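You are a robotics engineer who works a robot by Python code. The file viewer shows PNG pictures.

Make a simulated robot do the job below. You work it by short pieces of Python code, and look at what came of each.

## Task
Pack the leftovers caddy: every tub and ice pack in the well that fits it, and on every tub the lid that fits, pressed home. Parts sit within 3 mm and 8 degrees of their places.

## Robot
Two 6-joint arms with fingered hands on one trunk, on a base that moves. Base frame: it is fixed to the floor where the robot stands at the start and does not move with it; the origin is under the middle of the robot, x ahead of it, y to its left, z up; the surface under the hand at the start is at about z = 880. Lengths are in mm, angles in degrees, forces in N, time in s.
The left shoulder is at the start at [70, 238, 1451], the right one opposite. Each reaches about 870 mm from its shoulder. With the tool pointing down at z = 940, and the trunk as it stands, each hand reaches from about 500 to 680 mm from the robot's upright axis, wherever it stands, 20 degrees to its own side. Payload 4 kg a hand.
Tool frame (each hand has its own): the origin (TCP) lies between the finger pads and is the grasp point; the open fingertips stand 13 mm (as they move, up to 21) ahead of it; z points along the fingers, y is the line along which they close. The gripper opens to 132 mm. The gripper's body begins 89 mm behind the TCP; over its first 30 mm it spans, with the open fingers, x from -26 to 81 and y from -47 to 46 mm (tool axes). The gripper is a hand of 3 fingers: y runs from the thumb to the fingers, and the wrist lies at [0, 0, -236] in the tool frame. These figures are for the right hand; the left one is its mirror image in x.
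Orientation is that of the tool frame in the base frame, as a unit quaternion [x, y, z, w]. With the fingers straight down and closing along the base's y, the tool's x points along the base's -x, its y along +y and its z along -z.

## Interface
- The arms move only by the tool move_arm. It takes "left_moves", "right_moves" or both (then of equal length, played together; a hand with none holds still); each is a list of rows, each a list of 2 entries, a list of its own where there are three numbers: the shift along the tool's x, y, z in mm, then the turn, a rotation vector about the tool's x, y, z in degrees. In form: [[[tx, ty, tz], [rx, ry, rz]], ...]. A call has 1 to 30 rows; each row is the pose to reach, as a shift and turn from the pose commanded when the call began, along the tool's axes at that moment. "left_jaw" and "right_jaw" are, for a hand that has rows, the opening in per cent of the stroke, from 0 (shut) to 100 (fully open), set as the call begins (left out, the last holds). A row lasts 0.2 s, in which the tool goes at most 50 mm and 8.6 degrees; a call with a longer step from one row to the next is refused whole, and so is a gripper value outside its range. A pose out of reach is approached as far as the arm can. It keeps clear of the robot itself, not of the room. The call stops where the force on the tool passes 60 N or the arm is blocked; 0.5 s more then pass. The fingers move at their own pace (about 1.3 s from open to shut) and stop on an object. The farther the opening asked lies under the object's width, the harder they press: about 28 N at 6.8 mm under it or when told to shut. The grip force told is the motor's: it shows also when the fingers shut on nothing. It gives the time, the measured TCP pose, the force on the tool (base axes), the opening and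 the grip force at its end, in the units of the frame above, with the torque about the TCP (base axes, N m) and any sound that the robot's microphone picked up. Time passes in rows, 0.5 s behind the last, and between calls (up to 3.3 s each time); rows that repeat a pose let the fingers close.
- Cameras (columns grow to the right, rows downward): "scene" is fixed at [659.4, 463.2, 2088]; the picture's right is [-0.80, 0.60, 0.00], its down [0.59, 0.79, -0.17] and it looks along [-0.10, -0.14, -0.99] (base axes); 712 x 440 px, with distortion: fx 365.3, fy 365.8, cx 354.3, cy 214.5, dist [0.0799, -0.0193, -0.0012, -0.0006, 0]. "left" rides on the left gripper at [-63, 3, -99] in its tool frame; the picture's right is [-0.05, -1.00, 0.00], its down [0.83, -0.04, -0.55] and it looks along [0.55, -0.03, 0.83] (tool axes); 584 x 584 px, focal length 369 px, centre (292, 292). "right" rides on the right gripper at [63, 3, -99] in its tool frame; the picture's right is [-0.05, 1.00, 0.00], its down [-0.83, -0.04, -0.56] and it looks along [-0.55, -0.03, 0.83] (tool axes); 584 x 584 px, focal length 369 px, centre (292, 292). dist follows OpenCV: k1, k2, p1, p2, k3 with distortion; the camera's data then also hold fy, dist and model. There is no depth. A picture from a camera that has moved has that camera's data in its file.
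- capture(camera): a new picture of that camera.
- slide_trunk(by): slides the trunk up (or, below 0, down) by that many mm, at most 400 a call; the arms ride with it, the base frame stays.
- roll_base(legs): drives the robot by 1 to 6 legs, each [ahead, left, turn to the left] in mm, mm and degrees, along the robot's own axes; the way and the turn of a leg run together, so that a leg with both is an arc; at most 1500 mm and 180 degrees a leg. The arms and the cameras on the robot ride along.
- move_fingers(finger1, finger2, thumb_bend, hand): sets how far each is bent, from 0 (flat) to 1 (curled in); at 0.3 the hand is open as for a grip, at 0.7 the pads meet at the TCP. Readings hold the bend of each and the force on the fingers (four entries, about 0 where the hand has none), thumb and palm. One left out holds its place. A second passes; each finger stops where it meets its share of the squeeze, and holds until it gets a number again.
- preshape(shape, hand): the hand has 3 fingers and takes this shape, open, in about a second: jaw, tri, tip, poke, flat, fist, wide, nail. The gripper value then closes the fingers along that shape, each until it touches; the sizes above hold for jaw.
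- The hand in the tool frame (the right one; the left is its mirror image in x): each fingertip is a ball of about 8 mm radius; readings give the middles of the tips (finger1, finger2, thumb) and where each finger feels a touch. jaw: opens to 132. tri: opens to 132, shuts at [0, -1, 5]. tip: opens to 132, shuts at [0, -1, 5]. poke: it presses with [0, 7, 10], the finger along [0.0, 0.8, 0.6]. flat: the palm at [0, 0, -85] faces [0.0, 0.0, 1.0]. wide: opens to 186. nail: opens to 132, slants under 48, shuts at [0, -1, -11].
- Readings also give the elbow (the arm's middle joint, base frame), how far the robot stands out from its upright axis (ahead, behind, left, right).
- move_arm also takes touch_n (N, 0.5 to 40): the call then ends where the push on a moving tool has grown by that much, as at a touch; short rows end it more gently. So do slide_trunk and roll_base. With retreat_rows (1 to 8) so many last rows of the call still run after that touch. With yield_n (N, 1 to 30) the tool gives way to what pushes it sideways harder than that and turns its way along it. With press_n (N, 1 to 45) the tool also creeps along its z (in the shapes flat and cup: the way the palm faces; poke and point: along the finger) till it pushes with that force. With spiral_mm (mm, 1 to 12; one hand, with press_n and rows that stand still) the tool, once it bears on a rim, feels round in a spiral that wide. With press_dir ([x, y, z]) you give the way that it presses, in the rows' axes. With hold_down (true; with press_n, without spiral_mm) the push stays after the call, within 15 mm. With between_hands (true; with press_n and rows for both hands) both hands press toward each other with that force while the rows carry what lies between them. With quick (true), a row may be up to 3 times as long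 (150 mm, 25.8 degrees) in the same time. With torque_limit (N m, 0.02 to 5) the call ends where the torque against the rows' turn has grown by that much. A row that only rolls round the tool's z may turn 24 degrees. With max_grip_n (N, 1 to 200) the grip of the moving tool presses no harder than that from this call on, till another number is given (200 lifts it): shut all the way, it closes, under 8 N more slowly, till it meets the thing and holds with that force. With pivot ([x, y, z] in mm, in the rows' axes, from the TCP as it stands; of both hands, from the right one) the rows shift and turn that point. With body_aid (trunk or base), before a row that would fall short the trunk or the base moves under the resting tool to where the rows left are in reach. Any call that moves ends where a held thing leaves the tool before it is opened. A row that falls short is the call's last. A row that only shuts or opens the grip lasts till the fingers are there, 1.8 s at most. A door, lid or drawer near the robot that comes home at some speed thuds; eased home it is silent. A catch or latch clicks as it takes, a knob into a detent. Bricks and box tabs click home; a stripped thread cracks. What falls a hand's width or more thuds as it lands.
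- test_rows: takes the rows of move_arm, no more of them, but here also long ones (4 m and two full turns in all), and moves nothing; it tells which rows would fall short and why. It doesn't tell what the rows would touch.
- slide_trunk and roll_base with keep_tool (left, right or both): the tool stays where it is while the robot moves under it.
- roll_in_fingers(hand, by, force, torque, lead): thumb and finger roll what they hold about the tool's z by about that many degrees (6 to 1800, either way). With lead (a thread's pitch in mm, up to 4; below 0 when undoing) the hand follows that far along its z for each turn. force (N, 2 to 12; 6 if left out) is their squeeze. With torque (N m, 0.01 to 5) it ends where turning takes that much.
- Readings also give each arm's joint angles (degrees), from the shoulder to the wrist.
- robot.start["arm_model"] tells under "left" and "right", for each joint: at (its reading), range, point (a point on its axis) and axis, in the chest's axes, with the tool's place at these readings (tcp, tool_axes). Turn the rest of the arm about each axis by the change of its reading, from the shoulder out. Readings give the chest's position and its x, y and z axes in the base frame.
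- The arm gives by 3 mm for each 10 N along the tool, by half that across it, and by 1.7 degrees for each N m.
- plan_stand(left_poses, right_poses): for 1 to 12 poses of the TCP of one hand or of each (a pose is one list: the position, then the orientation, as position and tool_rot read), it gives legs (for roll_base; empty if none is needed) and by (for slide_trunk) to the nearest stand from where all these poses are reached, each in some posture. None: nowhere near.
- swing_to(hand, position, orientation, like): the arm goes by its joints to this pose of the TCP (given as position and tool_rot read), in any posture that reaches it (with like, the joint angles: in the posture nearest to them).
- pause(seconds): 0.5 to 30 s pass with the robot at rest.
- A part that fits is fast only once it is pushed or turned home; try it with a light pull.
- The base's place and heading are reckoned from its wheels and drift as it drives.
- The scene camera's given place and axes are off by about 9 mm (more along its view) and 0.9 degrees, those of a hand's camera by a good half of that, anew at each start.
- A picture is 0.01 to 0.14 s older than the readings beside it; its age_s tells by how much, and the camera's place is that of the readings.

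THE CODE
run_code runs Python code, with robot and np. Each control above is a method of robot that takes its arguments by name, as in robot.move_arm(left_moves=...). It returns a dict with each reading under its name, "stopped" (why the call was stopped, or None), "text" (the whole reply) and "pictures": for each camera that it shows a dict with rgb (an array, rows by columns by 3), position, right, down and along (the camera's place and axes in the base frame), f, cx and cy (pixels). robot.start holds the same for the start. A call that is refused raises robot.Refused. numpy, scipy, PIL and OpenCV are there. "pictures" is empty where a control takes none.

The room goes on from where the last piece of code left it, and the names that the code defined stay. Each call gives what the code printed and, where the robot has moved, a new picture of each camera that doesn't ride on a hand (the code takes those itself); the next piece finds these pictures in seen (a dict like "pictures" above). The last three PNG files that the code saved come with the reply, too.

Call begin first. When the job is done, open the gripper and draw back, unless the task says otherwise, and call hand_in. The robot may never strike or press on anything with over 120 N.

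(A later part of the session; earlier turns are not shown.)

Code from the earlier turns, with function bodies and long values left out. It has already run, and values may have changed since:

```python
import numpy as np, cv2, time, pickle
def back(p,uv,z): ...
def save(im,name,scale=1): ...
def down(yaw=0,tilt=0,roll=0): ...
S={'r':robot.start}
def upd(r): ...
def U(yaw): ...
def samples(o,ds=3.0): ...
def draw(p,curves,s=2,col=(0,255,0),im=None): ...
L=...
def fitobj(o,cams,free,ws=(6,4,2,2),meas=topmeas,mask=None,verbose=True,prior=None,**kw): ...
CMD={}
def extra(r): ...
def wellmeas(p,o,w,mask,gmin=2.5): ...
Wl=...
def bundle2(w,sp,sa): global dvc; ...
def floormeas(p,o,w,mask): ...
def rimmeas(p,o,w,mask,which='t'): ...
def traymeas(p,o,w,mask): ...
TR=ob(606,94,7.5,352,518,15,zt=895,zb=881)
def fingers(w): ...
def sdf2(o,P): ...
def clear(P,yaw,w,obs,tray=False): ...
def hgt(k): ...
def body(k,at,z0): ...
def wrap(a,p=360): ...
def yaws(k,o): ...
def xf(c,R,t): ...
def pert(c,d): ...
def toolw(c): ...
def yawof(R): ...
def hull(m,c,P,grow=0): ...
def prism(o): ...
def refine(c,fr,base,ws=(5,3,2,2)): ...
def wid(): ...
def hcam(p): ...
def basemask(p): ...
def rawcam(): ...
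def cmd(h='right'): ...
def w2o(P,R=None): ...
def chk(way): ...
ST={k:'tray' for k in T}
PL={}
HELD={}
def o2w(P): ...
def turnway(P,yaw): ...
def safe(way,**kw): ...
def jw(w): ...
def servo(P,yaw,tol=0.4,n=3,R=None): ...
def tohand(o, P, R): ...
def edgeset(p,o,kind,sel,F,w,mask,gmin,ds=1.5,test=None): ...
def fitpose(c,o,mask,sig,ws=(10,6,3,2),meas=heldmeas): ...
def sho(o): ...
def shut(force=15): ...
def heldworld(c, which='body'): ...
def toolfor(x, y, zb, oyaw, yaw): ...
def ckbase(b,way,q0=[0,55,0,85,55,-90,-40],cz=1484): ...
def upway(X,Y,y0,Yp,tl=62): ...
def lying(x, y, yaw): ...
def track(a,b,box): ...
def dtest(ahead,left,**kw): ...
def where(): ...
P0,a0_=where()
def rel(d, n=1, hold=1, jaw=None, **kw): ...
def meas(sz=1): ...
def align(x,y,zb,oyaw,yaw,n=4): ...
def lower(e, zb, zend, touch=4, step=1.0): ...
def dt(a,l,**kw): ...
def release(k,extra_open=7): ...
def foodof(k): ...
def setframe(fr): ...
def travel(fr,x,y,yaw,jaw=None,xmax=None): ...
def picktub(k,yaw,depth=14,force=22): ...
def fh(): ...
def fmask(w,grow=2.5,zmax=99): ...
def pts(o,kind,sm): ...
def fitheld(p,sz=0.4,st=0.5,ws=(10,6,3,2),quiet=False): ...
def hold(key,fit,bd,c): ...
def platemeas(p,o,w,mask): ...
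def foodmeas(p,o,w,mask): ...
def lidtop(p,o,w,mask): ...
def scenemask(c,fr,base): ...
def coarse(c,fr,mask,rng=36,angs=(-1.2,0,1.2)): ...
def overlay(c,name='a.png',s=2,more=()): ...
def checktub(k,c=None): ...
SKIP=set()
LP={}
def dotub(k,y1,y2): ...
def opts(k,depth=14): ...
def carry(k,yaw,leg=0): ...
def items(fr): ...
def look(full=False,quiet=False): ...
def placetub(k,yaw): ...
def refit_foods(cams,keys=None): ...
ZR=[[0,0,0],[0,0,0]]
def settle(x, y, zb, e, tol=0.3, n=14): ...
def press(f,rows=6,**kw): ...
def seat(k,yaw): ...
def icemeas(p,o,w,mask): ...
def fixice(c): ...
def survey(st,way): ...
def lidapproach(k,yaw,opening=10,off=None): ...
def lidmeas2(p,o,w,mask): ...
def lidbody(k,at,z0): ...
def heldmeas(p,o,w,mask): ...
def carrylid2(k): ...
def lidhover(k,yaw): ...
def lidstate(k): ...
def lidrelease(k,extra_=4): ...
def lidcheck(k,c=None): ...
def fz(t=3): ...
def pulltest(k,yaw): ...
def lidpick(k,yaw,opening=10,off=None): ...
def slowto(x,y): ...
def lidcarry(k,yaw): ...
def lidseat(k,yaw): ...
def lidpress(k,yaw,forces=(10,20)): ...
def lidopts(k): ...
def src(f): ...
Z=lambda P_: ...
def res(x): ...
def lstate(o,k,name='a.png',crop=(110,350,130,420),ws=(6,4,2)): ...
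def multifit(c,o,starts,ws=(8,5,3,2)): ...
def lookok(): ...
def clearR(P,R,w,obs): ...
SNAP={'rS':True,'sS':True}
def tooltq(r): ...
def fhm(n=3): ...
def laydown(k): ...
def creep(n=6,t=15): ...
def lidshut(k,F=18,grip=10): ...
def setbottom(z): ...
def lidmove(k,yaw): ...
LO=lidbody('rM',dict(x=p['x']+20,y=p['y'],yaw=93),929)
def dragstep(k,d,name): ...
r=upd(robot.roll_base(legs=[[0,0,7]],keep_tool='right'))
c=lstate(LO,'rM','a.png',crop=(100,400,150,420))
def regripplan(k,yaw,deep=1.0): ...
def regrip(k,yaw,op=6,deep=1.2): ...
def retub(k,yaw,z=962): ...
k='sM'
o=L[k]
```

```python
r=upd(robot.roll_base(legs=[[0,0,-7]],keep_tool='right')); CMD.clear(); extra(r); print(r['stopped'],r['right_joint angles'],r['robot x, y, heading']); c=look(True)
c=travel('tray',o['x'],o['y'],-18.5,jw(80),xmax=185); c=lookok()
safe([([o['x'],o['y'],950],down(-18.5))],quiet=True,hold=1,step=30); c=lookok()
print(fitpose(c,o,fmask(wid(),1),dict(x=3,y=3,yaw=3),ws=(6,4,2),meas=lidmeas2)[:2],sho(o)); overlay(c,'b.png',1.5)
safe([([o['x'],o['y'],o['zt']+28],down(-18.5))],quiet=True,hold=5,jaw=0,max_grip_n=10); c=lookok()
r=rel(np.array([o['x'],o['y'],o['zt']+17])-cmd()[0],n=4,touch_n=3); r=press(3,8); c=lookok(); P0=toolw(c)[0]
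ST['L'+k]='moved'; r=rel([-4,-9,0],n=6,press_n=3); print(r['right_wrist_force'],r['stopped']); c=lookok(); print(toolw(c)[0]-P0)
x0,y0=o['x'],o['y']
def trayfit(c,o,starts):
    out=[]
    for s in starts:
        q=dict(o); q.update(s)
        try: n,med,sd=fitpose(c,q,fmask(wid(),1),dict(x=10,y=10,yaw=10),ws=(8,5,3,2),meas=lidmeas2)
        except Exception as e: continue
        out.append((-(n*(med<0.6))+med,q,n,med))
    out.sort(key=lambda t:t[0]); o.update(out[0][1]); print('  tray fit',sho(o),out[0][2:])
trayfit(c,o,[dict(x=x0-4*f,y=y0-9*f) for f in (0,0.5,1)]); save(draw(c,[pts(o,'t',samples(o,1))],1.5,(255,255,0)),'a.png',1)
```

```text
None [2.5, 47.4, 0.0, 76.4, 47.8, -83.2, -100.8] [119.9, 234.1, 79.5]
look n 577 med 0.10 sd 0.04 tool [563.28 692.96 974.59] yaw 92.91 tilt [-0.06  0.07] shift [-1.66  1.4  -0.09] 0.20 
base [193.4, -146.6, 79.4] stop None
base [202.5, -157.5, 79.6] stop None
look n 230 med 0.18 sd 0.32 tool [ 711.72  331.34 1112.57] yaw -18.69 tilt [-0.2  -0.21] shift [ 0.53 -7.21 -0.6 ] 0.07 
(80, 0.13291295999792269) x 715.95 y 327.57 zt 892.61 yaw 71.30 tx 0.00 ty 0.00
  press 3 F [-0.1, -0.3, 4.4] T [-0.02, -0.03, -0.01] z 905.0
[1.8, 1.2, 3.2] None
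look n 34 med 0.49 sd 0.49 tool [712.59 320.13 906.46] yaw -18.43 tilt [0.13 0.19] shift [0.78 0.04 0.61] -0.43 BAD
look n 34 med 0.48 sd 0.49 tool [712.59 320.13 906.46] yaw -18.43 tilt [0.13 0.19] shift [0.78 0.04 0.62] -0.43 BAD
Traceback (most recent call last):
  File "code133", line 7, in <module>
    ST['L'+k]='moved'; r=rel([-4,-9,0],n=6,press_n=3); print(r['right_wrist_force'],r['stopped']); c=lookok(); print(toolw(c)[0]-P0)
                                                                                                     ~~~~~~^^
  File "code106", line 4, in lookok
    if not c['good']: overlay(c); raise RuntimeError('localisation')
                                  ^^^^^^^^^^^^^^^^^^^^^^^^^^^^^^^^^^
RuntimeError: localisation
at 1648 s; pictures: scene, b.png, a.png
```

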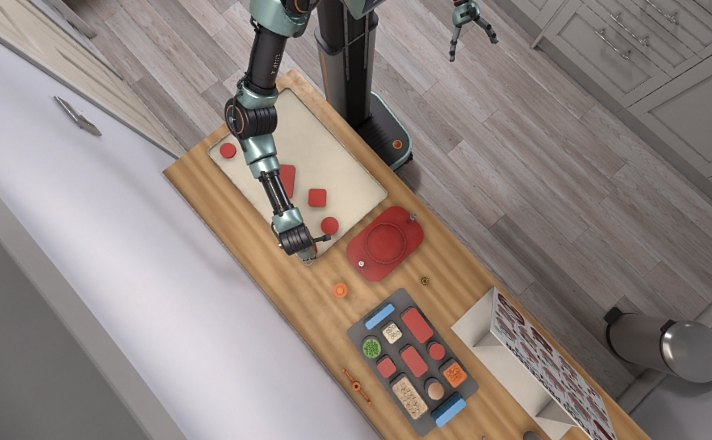

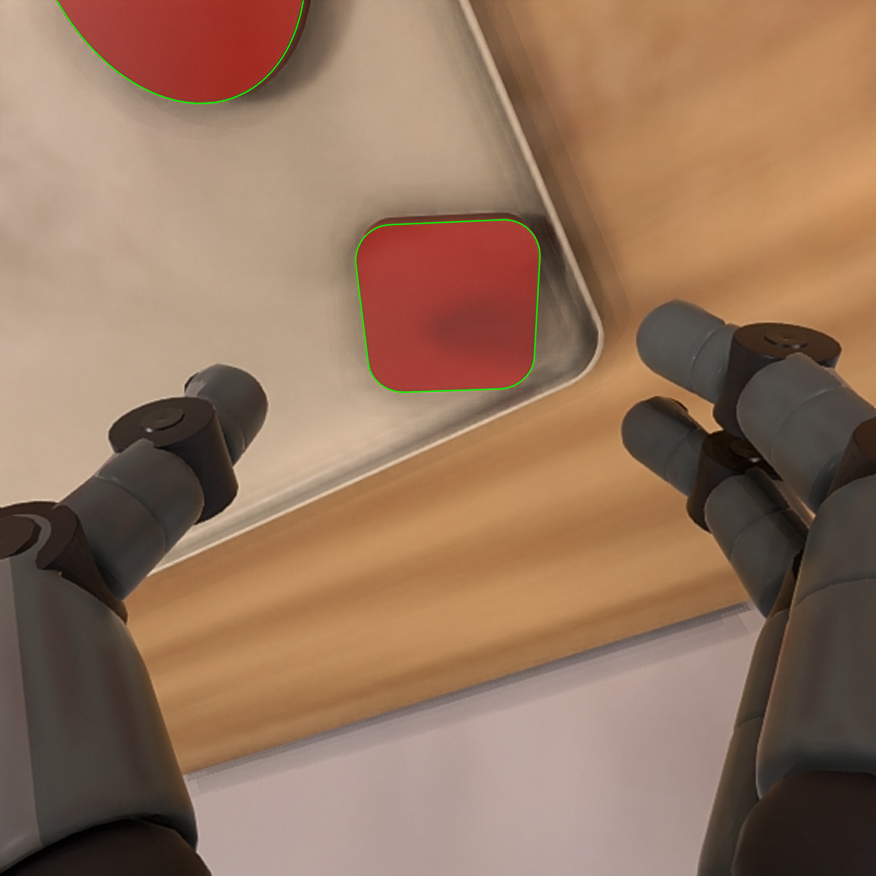

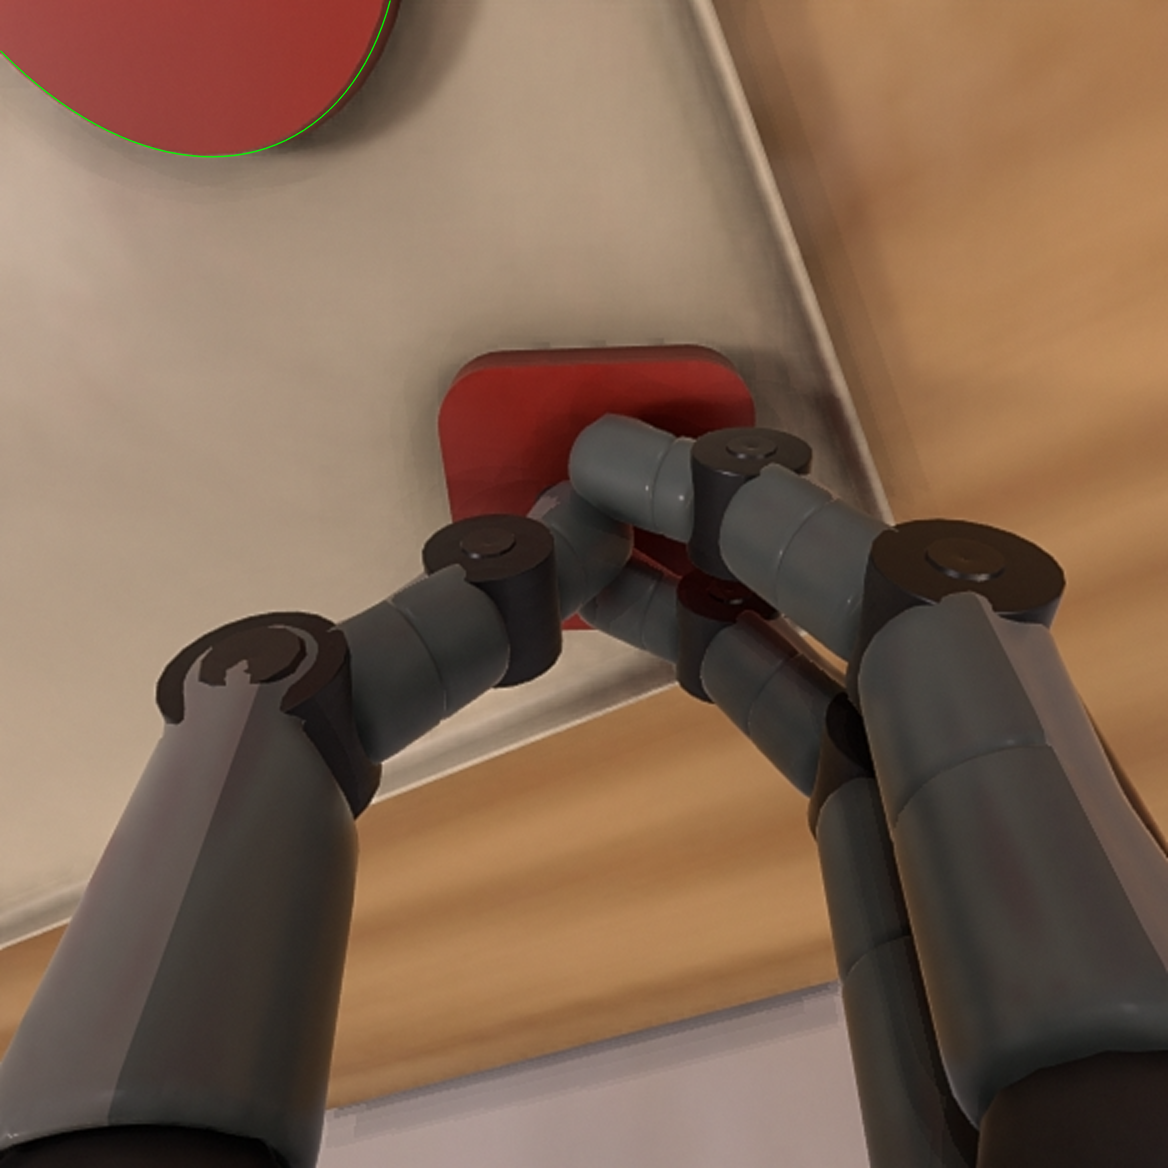

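```python
def trayfit(c,o,starts):
    out=[]
    for s in starts:
        q=dict(o); q.update(s)
        try: n,med,sd=fitpose(c,q,fmask(wid(),1),dict(x=10,y=10,yaw=10),ws=(8,5,3,2),meas=lidmeas2)
        except Exception as e: continue
        out.append((-(n*(med<0.6))+med,q,n,med))
    out.sort(key=lambda t:t[0]); o.update(out[0][1]); print('  tray fit',sho(o),out[0][2:])
x0,y0=o['x'],o['y']; c=rawcam()[1]; trayfit(c,o,[dict(x=x0-4*f,y=y0-9*f) for f in (0,0.5,1)])
r=rel([-14,-34,0],n=18,press_n=3); print(r['right_wrist_force'],r['stopped'])
r=rel([0,0,5],n=3); r=rel([0,0,100],n=4,hold=2,jaw=jw(90)); c=look(True); x0,y0=o['x'],o['y']
trayfit(c,o,[dict(x=x0-14*f,y=y0-34*f,yaw=o['yaw']+a) for f in (0.6,0.8,1) for a in (-8,0,8)]); ST['LsM']='tray'; c=lookok(); overlay(c); lidopts('sM')
```

```text
tray fit x 712.85 y 320.40 zt 892.61 yaw 71.31 tx 0.00 ty 0.00 (38, 0.1233319681551803)
[0.1, 1.3, 1.2] None
look n 154 med 0.11 sd 0.15 tool [ 698.51  286.15 1009.44] yaw -18.27 tilt [-0.09  0.02] shift [ 0.47  1.47 -1.15] -0.06 
  tray fit x 705.47 y 299.23 zt 892.61 yaw 66.64 tx 0.00 ty 0.00 (22, 0.9019758134635536)
sM [(66.6, 7.3), (156.6, 18.8), (-113.4, 0.7), (-23.4, 10.4)] place [(3, 3.1), (93, 1.6), (-87, 1.3)]
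at 1654 s; pictures: scene, a.png
```

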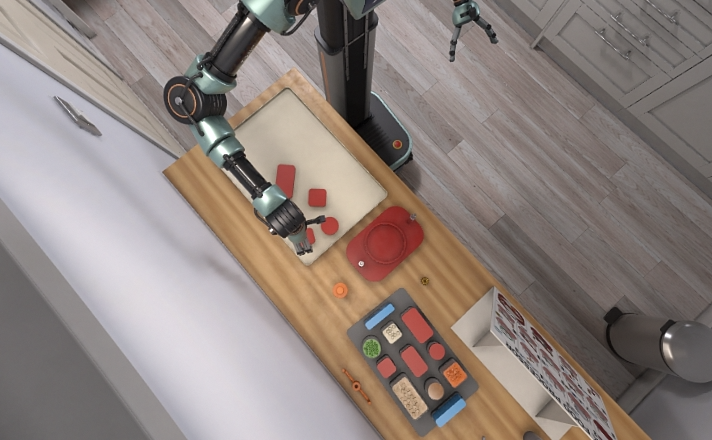

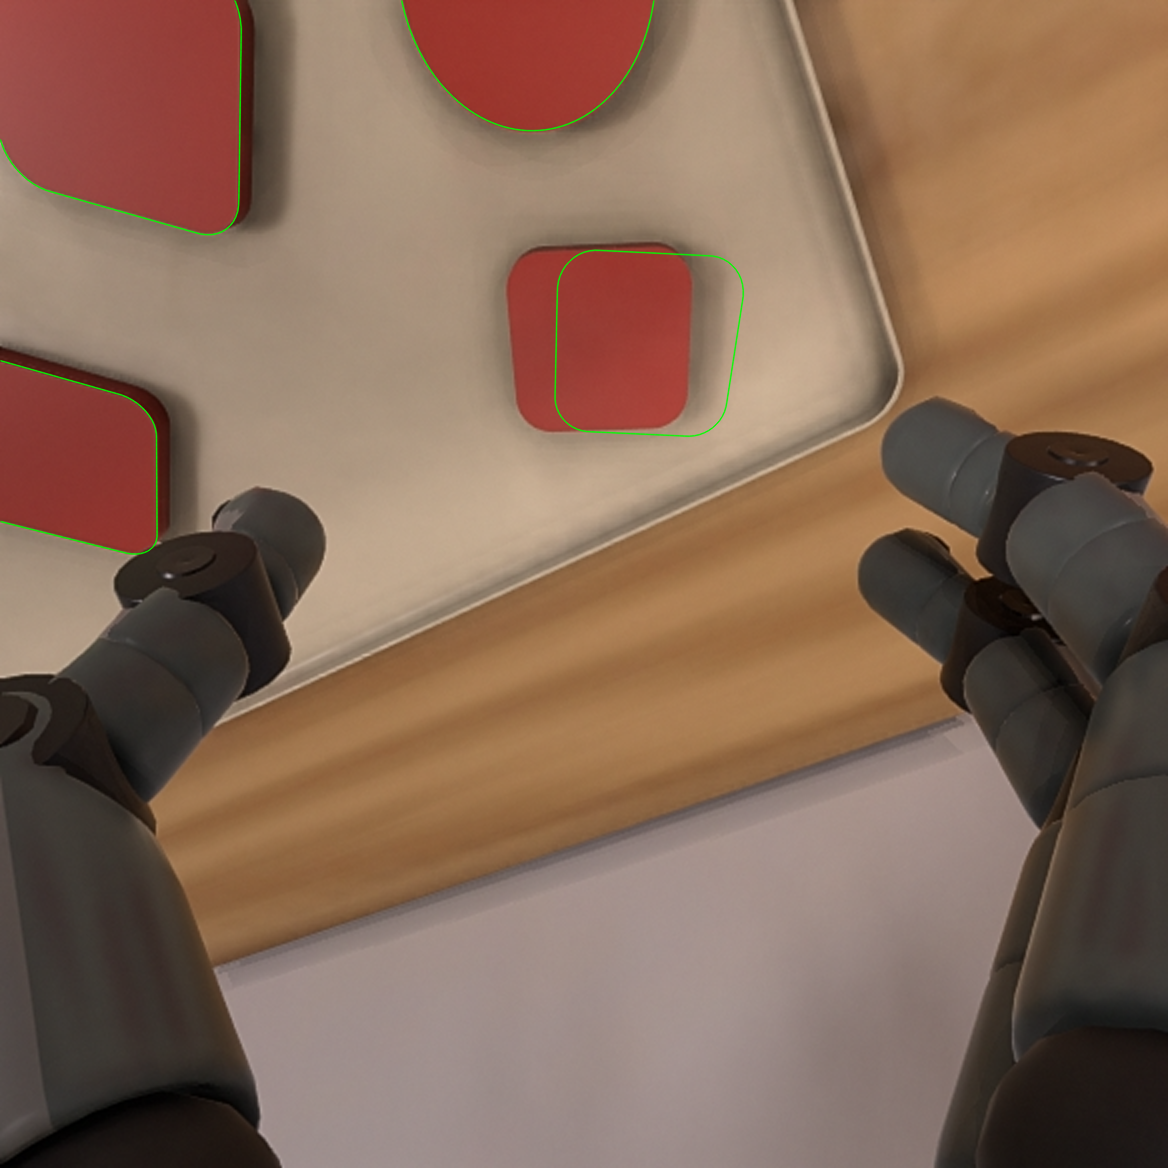

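```python
ST['LsM']='moved'; c=lookok()
B=back(c,np.array([[300.,169.]]),892.6)[0]; print(B); o.update(x=B[0],y=B[1],yaw=71.3)
print(fitpose(c,o,fmask(wid(),1),dict(x=10,y=10,yaw=10),ws=(5,3,2),meas=lidmeas2),sho(o))
q=dict(o); print(fitpose(c,q,fmask(wid(),1),dict(x=10,y=10,yaw=10,zt=10),ws=(3,2),meas=lidmeas2),sho(q))
im=draw(c,[pts(o,'t',samples(o,1)),pts(o,'b',samples(o,1))],6,(255,255,0)); save(im[600:1400,1400:2200],'a.png',1); print(o); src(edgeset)
```

```text
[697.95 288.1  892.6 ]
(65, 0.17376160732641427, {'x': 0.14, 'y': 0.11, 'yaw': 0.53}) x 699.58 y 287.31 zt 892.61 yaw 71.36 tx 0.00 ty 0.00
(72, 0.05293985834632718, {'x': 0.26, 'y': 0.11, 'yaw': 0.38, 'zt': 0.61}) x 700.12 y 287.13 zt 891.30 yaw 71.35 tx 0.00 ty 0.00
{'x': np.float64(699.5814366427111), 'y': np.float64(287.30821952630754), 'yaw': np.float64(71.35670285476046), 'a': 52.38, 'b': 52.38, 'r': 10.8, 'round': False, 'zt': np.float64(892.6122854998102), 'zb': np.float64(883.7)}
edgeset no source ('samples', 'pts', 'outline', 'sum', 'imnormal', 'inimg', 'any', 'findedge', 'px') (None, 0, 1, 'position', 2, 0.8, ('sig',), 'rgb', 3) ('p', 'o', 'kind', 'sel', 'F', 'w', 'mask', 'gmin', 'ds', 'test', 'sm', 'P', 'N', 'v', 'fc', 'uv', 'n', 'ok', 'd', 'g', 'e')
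at 1654 s; pictures: a.png
```

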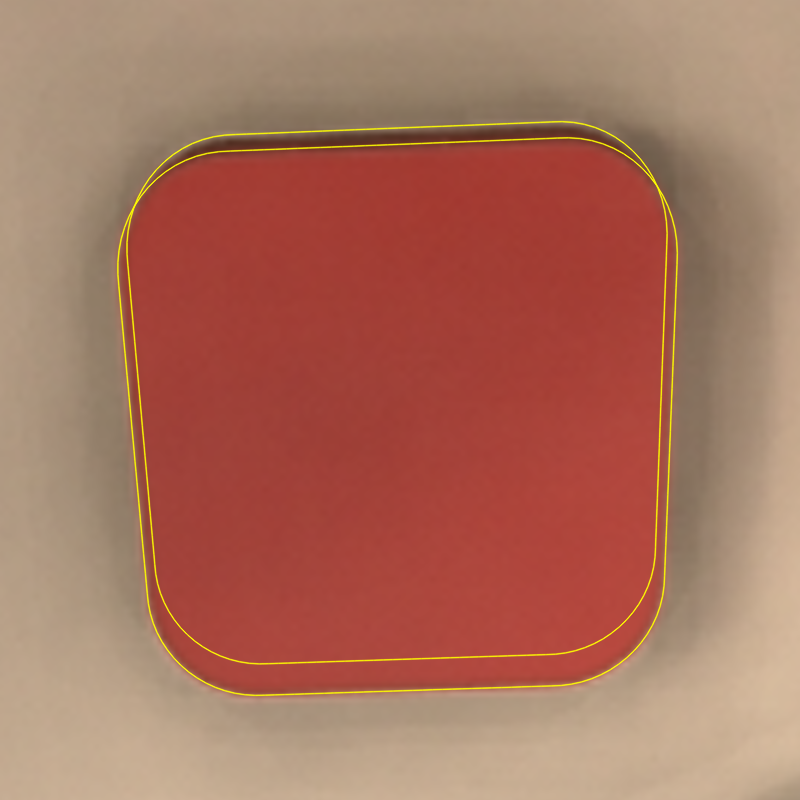

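```python
ST['LsM']='tray'; lidopts('sM')
def lidshut(k,F=10,grip=10):
    o=L[k]
    r=upd(robot.move_arm(right_moves=[ZR]*9,right_jaw=0,max_grip_n=grip,press_n=2.5)); CMD.clear(); extra(r)
    print('  shut',r['right_grip_width'],r['right_finger forces'],r['right_fingertips'],*tooltq(r))
    c=rawcam()[1]; hold('L'+k,dict(o),dict(o),c); HELD.pop('ref')
    tp=np.array(r['right_fingertips']); HELD['fit']['y']=(tp[0,1]+tp[1,1])/4+tp[2,1]/2+(1.2 if o['round'] else 0); fh()
    r=press(F,8); print('   tool torque/force',*tooltq(r),r['right_finger forces']); fh()
    r=rel([0,0,8],n=4); r=rel([0,0,8],n=3); fh()
    if HELD['fit']['zt']<-8 or r['stopped']: raise RuntimeError('lid grip')
    HELD['ref']=dict(HELD['fit'])
def rimpoint(x):
    a=np.array([TR['x'],TR['y'],0])+(TR['b']/2-1.4)*U(TR['yaw']+90); u=U(TR['yaw']); return a+u*(x-a[0])/u[0]
def torim(x=690):
    setbottom(905); q=rimpoint(x); P,R=toolfor(q[0],q[1],903,TR['yaw'],TR['yaw']); safe([(P,R)],quiet=True,step=8,astep=3,hold=1); fh()
    c=rawcam()[1]; B,ya,up=heldworld(c); print('  over rim',B-q,ya,np.degrees(up[:2]))
    save(draw(c,[pts(TR,'t',samples(TR,2))],2,(255,255,0)),'a.png',1)
lidpick('sM',L['sM']['yaw']-90); torim()
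```

```text
sM [(71.4, 5.2), (161.4, 28.1), (-108.6, 6.9), (-18.6, 20.1)] place [(3, 3.1), (93, 1.6), (-87, 1.3)]
right P [ 772.3  109.2 1072.6] ypr [-30.85  -0.22   0.06] F [0.2, -0.2, -0.7] T [-0.01, -0.02, 0.01] w 86.7 g 0.2 stop None
   > right hand out of reach, approached as far as the arm can: row 3 (row 3: the arm can't take that pose from this posture; short by 11.0 mm and 0.0 degrees)
Traceback (most recent call last):
  File "code136", line 18, in <module>
    lidpick('sM',L['sM']['yaw']-90); torim()
    ~~~~~~~^^^^^^^^^^^^^^^^^^^^^^^^
RuntimeError: move ended early
at 1656 s; pictures: scene
```

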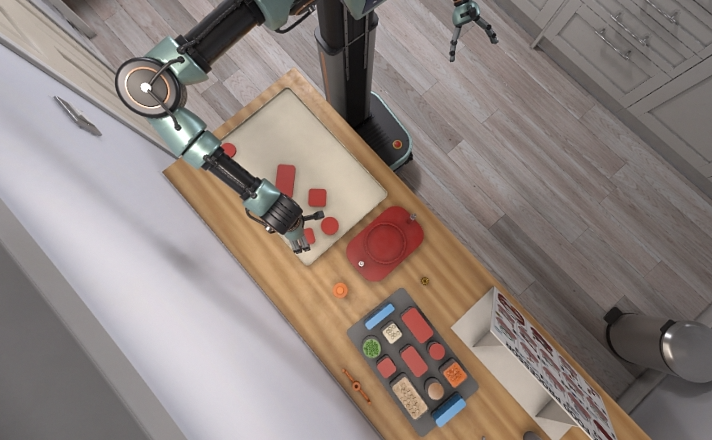

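```python
r=S['r']; print(r['right_elbow'],r['right_joint angles'],cmd()[0])
P,R=cmd(); way=[(P+[-10,35,-15],down(-18.6)),(P+[-10,55,20],down(-18.6))]; print(chk(way)); r=safe(way,step=15,hold=1); print(r['right_elbow'],r['right_joint angles'])
```

```text
[762.8, -169.1, 1462.1] [-29.4, 88.7, 0.0, 103.3, 81.2, -61.8, 35.6] [ 697.39  288.19 1072.03]
[(25, [-4, 58, 96, 58, -90, 26]), (19, [3, 57, 96, 58, -96, 26])]
right P [ 773.3  166.2 1094.7] ypr [-31.58   0.03   0.11] F [-0.1, -0.5, -0.3] T [-0.01, 0.01, 0.01] w 86.7 g 0.1 stop None
[717.8, -147.0, 1315.3] [1.9, 58.5, 0.0, 96.5, 58.8, -95.1, 26.4]
at 1657 s; pictures: scene
```

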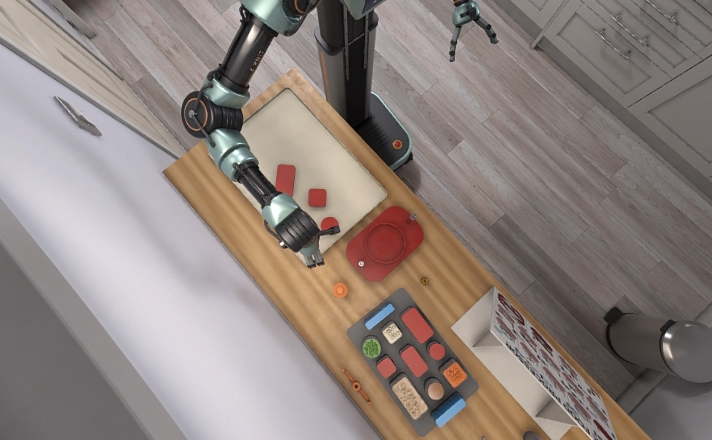

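```python
def torim(x=690):
    setbottom(905); q=rimpoint(x); B=heldworld(rawcam()[1])[0]
    P,R=toolfor(B[0],B[1],905,TR['yaw'],TR['yaw']); safe([(P,R)],quiet=True,step=8,astep=4,hold=1)
    slowto(q[0],q[1]); c=look(True)
    P,R=toolfor(q[0],q[1],901,TR['yaw'],TR['yaw']); safe([(P,R)],quiet=True,step=5,astep=3,hold=1); fh()
    c=rawcam()[1]; B,ya,up=heldworld(c); print('  over rim',B-q,ya,np.degrees(up[:2]))
    save(draw(c,[pts(TR,'t',samples(TR,2))],2,(255,255,0)),'a.png',1)
lidpick('sM',L['sM']['yaw']-90); torim()
```

```text
base [170.4, -187.5, 79.6] stop None
look n 305 med 0.16 sd 0.27 tool [ 692.53  296.46 1110.23] yaw -18.66 tilt [-0.1   0.03] shift [ 0.9  -0.96 -2.04] -0.01 
  lid (66, 0.1761132238790296) x 699.56 y 287.33 zt 892.61 yaw 71.36 tx 0.00 ty 0.00
  hover err [-1.13  0.21 -0.71] [0.02 0.13]
  low err [-0.58 -0.45  1.75] False
  press 2.5 F [0.0, 0.2, 3.4] T [-0.11, 0.06, 0.06] z 898.2
  down [-0.76 -0.5  -0.74] [0.1, 0.4, 0.0, 0.0, 3.2, 0.0]
  shut 48.1 [4.6, 4.6, 0.0, 0.1, 11.2, 0.0] [[11.6, 31.4, 4.1], [-11.5, 31.0, 6.0], [0.2, -34.2, 4.0]] [ 0.09  0.01 -0.02] [ 0.83 -0.73 -1.91]
    held x 1.40 y -1.25 zt -5.10 yaw 90.54 tx -0.37 ty 0.41 n 66 med 0.07 48.1 [4.6, 4.6] 11.2
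  press 10 F [0.0, -0.5, 9.7] T [-0.16, 0.13, -0.04] z 897.8
   tool torque/force [0.2  0.03 0.04] [-0.27 -0.32 -9.7 ] [5.8, 6.2, 0.0, 0.0, 16.1, 0.0]
    held x 1.42 y -1.51 zt -4.82 yaw 90.53 tx -0.43 ty 0.60 n 65 med 0.08 48.6 [5.8, 6.2] 16.1
    held x 1.26 y -1.46 zt -5.16 yaw 90.46 tx 0.01 ty 0.05 n 70 med 0.07 48.6 [4.7, 4.7] 9.4
  drove to [688.63 362.27 915.24] base [181.6, -113.1, 79.5]
    held x 1.29 y -1.49 zt -5.31 yaw 90.56 tx 0.33 ty -0.30 n 62 med 0.09 48.6 [4.7, 4.8] 9.3
look n 23 med 0.11 sd 0.19 tool [689.12 363.36 914.6 ] yaw 6.80 tilt [-0.17  0.09] shift [ 0.49  1.08 -0.64] -0.50 BAD
    held x 1.27 y -1.49 zt -5.33 yaw 90.59 tx 0.39 ty -0.36 n 62 med 0.06 48.6 [4.7, 4.7] 9.3
  over rim [ -0.78   0.6  900.15] 97.84385671601886 [0.22 0.  ]
at 1677 s; pictures: scene, a.png
```

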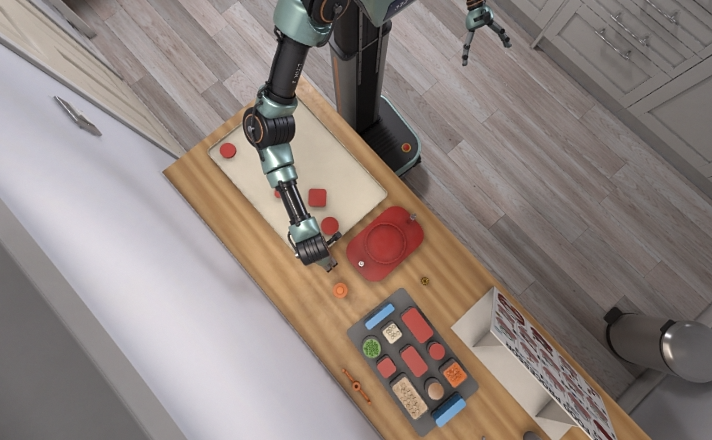

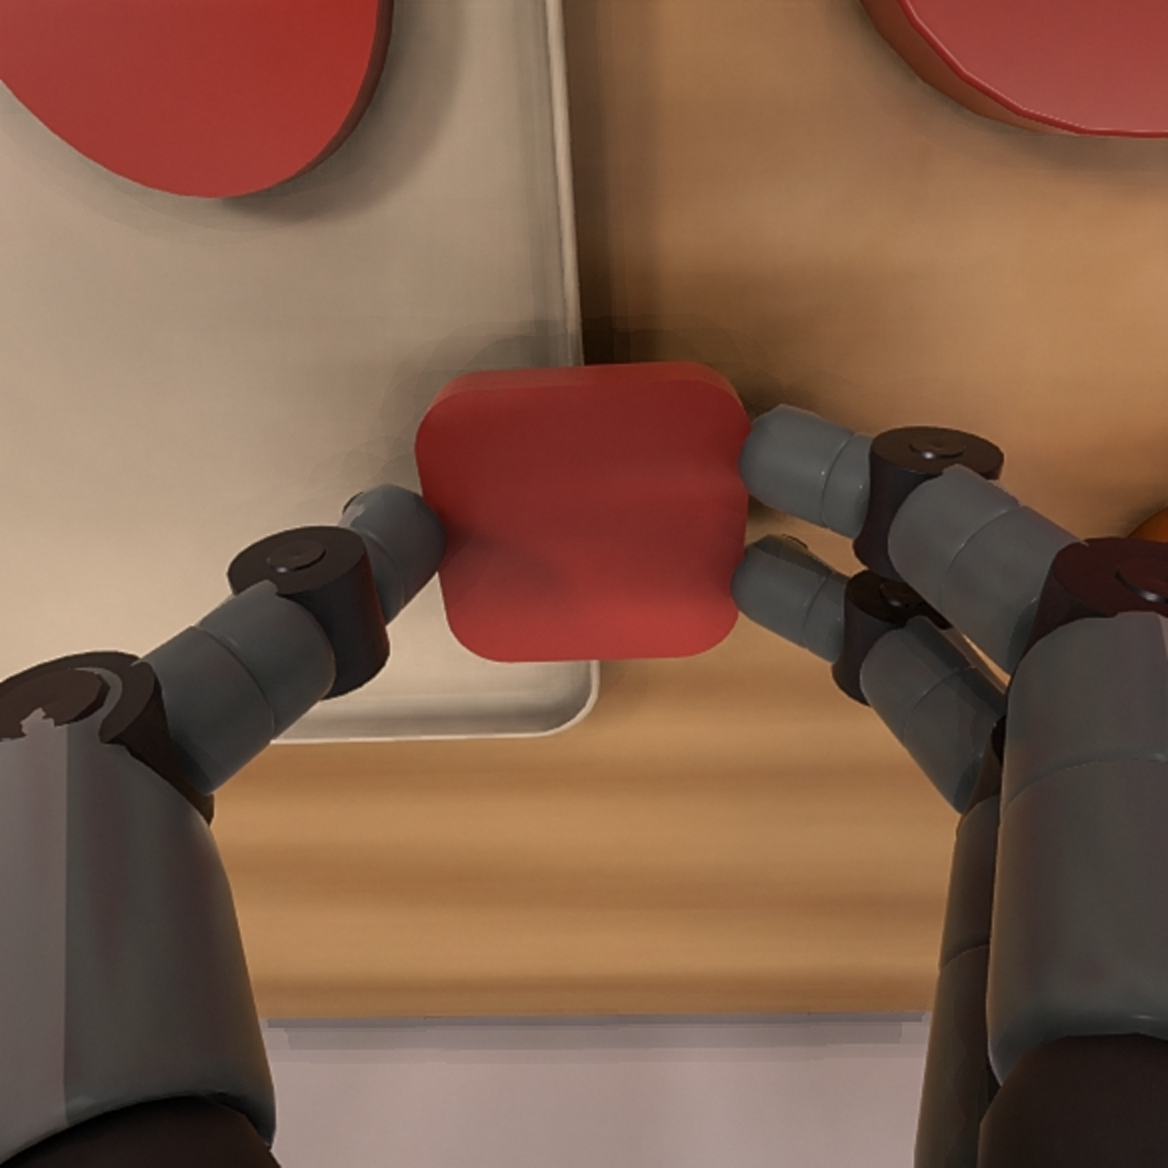

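```python
def sides():
    f=HELD['fit']; h=f['b']/2*np.sin(np.radians(f['tx'])); return f['zt']-h,f['zt']+h
HELD.pop('ref',None)
for F in (3,6,6,8):
    r=press(F,7); fh(); print('   thumb/finger side %.2f %.2f'%sides(),*tooltq(r))
    if max(sides())>-1.5 or min(sides())>-2.8: break
c=rawcam()[1]; save(c['rgb'],'a.png',2)
```

```text
press 3 F [1.2, -0.4, 2.1] T [-0.04, -0.04, -0.02] z 907.3
    held x 1.38 y -1.45 zt -4.44 yaw 90.59 tx -0.45 ty -0.70 n 59 med 0.06 48.6 [4.8, 5.0] 9.6
   thumb/finger side -4.23 -4.64 [ 0.04 -0.04  0.02] [-1.21 -0.29 -2.11]
  press 6 F [0.1, 0.2, 5.3] T [-0.02, -0.03, -0.03] z 906.2
    held x 1.38 y -1.37 zt -3.70 yaw 90.58 tx -0.60 ty -0.79 n 59 med 0.07 48.6 [5.0, 5.2] 9.8
   thumb/finger side -3.43 -3.98 [ 0.02 -0.03  0.03] [-0.04  0.19 -5.3 ]
  press 6 F [1.3, -0.1, 6.5] T [0.02, -0.05, -0.01] z 906.2
    held x 1.42 y -1.37 zt -3.61 yaw 90.53 tx -0.66 ty -0.71 n 59 med 0.06 48.6 [5.0, 5.1] 9.9
   thumb/finger side -3.31 -3.91 [-0.02 -0.05  0.01] [-1.25 -0.   -6.51]
  press 8 F [0.5, 0.1, 8.5] T [0.0, -0.01, 0.01] z 905.8
    held x 1.46 y -1.47 zt -3.24 yaw 90.61 tx -0.61 ty -0.83 n 58 med 0.06 48.6 [5.2, 5.2] 10.6
   thumb/finger side -2.96 -3.51 [-0.   -0.01 -0.01] [-0.42  0.11 -8.5 ]
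at 1683 s; pictures: scene, a.png
```

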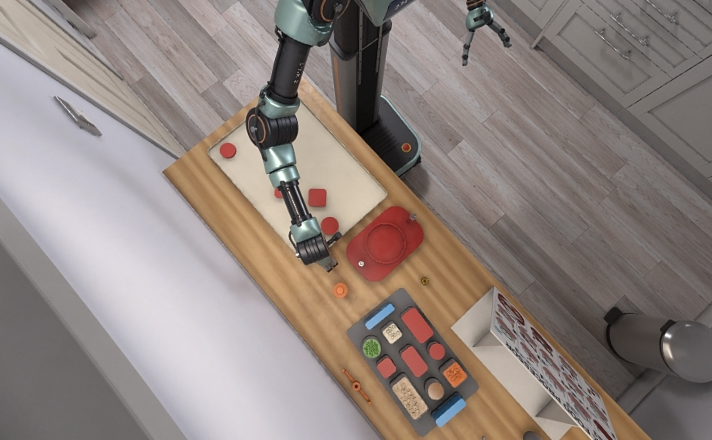

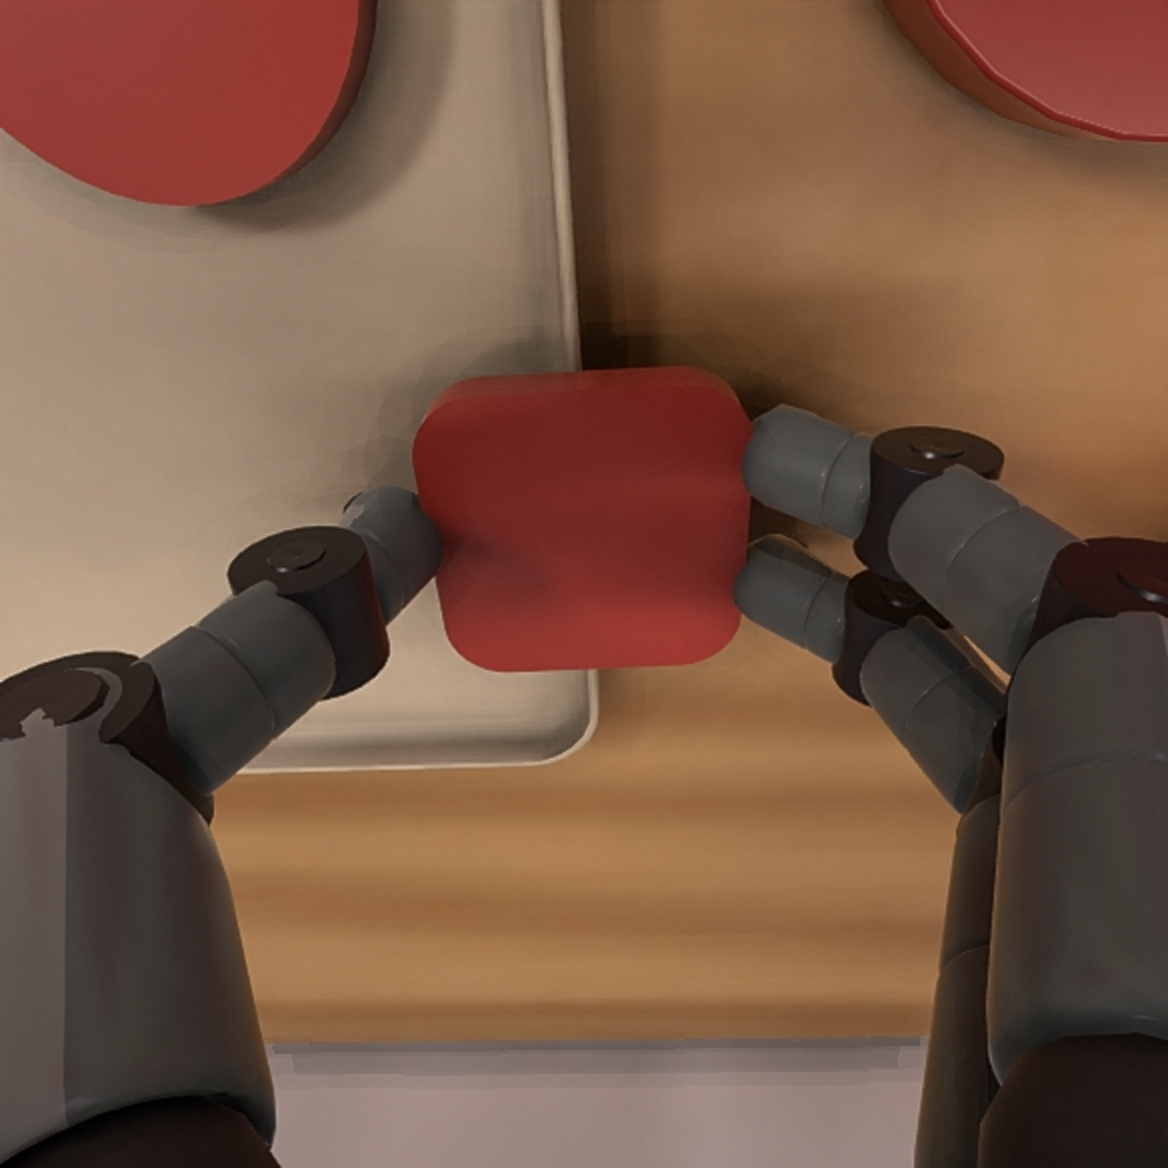

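```python
r=rel([0,0,6],n=4); fh(); print('   thumb/finger side %.2f %.2f'%sides(),*tooltq(r))
for F in (8,12,15):
    r=press(F,8); fh(); print('   thumb/finger side %.2f %.2f'%sides(),*tooltq(r))
    if max(sides())>-0.5: break
r=rel([0,0,10],n=5); fh(); print('   thumb/finger side %.2f %.2f'%sides(),*tooltq(r))
```

```text
held x 1.24 y -1.45 zt -4.61 yaw 90.55 tx -0.42 ty -0.65 n 59 med 0.08 48.6 [5.1, 5.1] 10.1
   thumb/finger side -4.42 -4.80 [0.   0.02 0.01] [-0.45  0.44 -0.71]
  press 8 F [0.1, -1.1, 7.4] T [0.0, 0.0, -0.02] z 905.3
    held x 1.46 y -1.57 zt -3.04 yaw 90.63 tx -0.80 ty -0.98 n 60 med 0.06 48.6 [5.2, 5.3] 11.1
   thumb/finger side -2.68 -3.41 [-0.    0.    0.02] [-0.16 -1.12 -7.4 ]
  press 12 F [0.9, -0.2, 11.8] T [-0.04, 0.04, -0.01] z 903.2
    held x 1.59 y -1.55 zt -0.30 yaw 90.57 tx -0.92 ty -0.88 n 59 med 0.06 48.6 [5.0, 5.0] 11.1
   thumb/finger side 0.12 -0.72 [0.04 0.04 0.01] [ -0.85  -0.16 -11.8 ]
    held x 1.28 y -1.40 zt -1.47 yaw 90.53 tx -1.43 ty -2.16 n 58 med 0.08 48.6 [5.0, 4.8] 10.0
   thumb/finger side -0.81 -2.12 [-0.01  0.01  0.01] [-0.74 -0.33 -0.  ]
at 1689 s; pictures: scene
```

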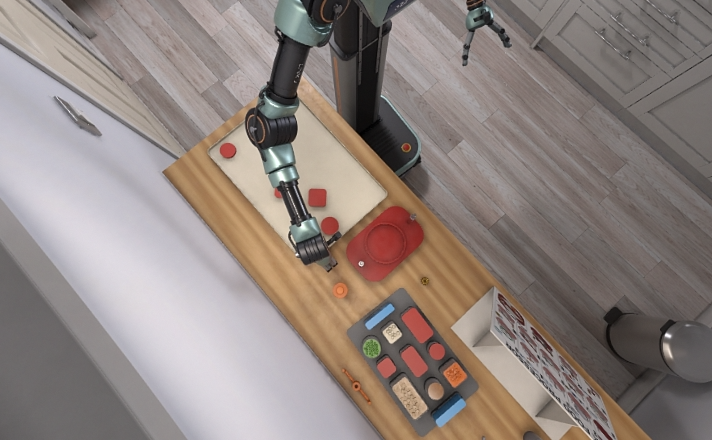

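```python
fhm(); HELD['ref']=dict(HELD['fit'])
def placeopts(k,ys):
    p=PL[k]; obs={j:(LP[j] if j in LP else PL[j]) for j in PL if j!=k}; b=HELD['body']
    for y in ys:
        P,R=toolfor(p['x'],p['y'],p['zt']-6.4,p['yaw'],y); w=b['b']+2*abs(b['y']-(0 if not b['round'] else 1.2))+4
        print(y,'held',clearR(P,R,wid(),obs)[:2],'open',round(w),clearR(P,R,w,obs)[:2])
placeopts('sM',(3,93,-87))
```

```text
t 1689 [ 1.31 -1.43 -1.65 -1.39 -2.55] 48.6 [5.0, 4.8, 0.0, 0.1, 10.0, 0.1] [[12.4, 29.6, 4.8], [-12.2, 29.5, 5.2], [0.1, -33.8, 3.6]]
3 held [(7.4, 'i1'), (14.6, 'rS')] open 59 [(2.9, 'i1'), (10.4, 'rS')]
93 held [(3.2, 'rM'), (6.3, 'cL')] open 59 [(-1.0, 'rM'), (1.5, 'cL')]
-87 held [(2.8, 'cL'), (7.0, 'rM')] open 59 [(-1.3, 'cL'), (2.2, 'rM')]
at 1689 s; pictures: none, as the robot has not moved
```

```python
def lidmove(k,yaw):
    HELD['ref']=dict(HELD['fit']); setbottom(925); fh(); P=cmd()[0]; slowto(P[0]-40,300); lidcarry(k,yaw); HELD['ref']=dict(HELD['fit'])
lidmove('sM',3); overlay(lookok(),'b.png',1.5); lidseat('sM',3)
```

```text
held x 1.37 y -1.41 zt -1.90 yaw 90.60 tx -1.52 ty -3.11 n 63 med 0.06 48.6 [5.0, 4.8] 10.0
  drove to [648.46 299.04 937.61] base [130.7, -162.6, 79.4]
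    held x 1.38 y -1.47 zt -2.08 yaw 90.60 tx -1.46 ty -3.35 n 49 med 0.08 48.6 [5.1, 4.9] 10.0
  drove to [500.17 284.12 937.09] base [-15.2, -148.5, 79.4]
    held x 1.40 y -1.44 zt -1.86 yaw 90.53 tx -1.52 ty -2.91 n 68 med 0.06 48.6 [5.1, 4.8] 9.9
  drove to [504.4  512.62 936.24] base [41.1, 92.5, 78.8]
    held x 1.27 y -1.47 zt -1.61 yaw 90.51 tx -1.49 ty -3.00 n 27 med 0.06 48.6 [5.1, 4.8] 9.9
  drove to [636.64 661.52 962.  ] base [200.5, 210.0, 78.9]
    held x 1.20 y -1.55 zt -1.28 yaw 90.59 tx -1.29 ty -2.69 n 68 med 0.07 48.6 [4.9, 4.6] 9.3
look n 231 med 0.12 sd 0.04 tool [634.62 672.06 962.92] yaw 2.41 tilt [-0.05  0.24] shift [-2.02 10.54  0.92] -0.01 
  above [ 0.4  -1.2   0.57]
  align [ 0.98  0.04 -1.2 ] yaw 0.14 tilt [0.12 0.34]
  sample [-0.    0.15  1.22] mean [-0.    0.08  0.91]
  sample [-0.86 -0.07 -0.18] mean [-0.29 -0.02 -0.46]
  settled after 8 [-0.07  0.21 -0.38]
  press 2.5 F [-0.8, -0.2, 1.1] T [-0.02, 0.03, 0.03] z 938.4
  lid rel rim [-0.09  0.1  -6.18] yaw 0.04 tilt [0.74 0.17] | in hand x 1.45 y -1.59 zt -1.01 yaw 90.55 tx -1.06 ty -2.01 67 0.09 [4.8, 4.4, 0.1, 0.0, 9.3, 0.0]
  press 5 F [-0.7, -1.3, 3.5] T [-0.04, 0.0, 0.01] z 937.1
  lid rel rim [-0.65  0.45 -6.29] yaw -0.09 tilt [ 0.76 -0.09] | in hand x 1.56 y -1.65 zt 0.03 yaw 90.41 tx -0.90 ty -1.94 68 0.09 [4.4, 4.5, 0.0, 0.0, 9.9, 0.0]
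   > heard: snap
  opened 59.7 [0.1, 0.0, 0.0, 0.0, 0.1, 0.0]
  lid sM rel tub -0.15 0.52 top over rim 2.61 yaw -0.52 tilt -0.05 1.04 85 0.09 0.25
  press 10 F [0.9, -0.5, 11.5] T [-0.01, 0.05, -0.02] z 948.9
  press 20 F [2.0, -2.2, 20.4] T [-0.02, 0.06, 0.01] z 948.7
  lid sM rel tub -0.20 0.46 top over rim 2.68 yaw -0.29 tilt -0.08 1.34 78 0.09 0.28
at 1736 s; pictures: scene, b.png, a.png
```

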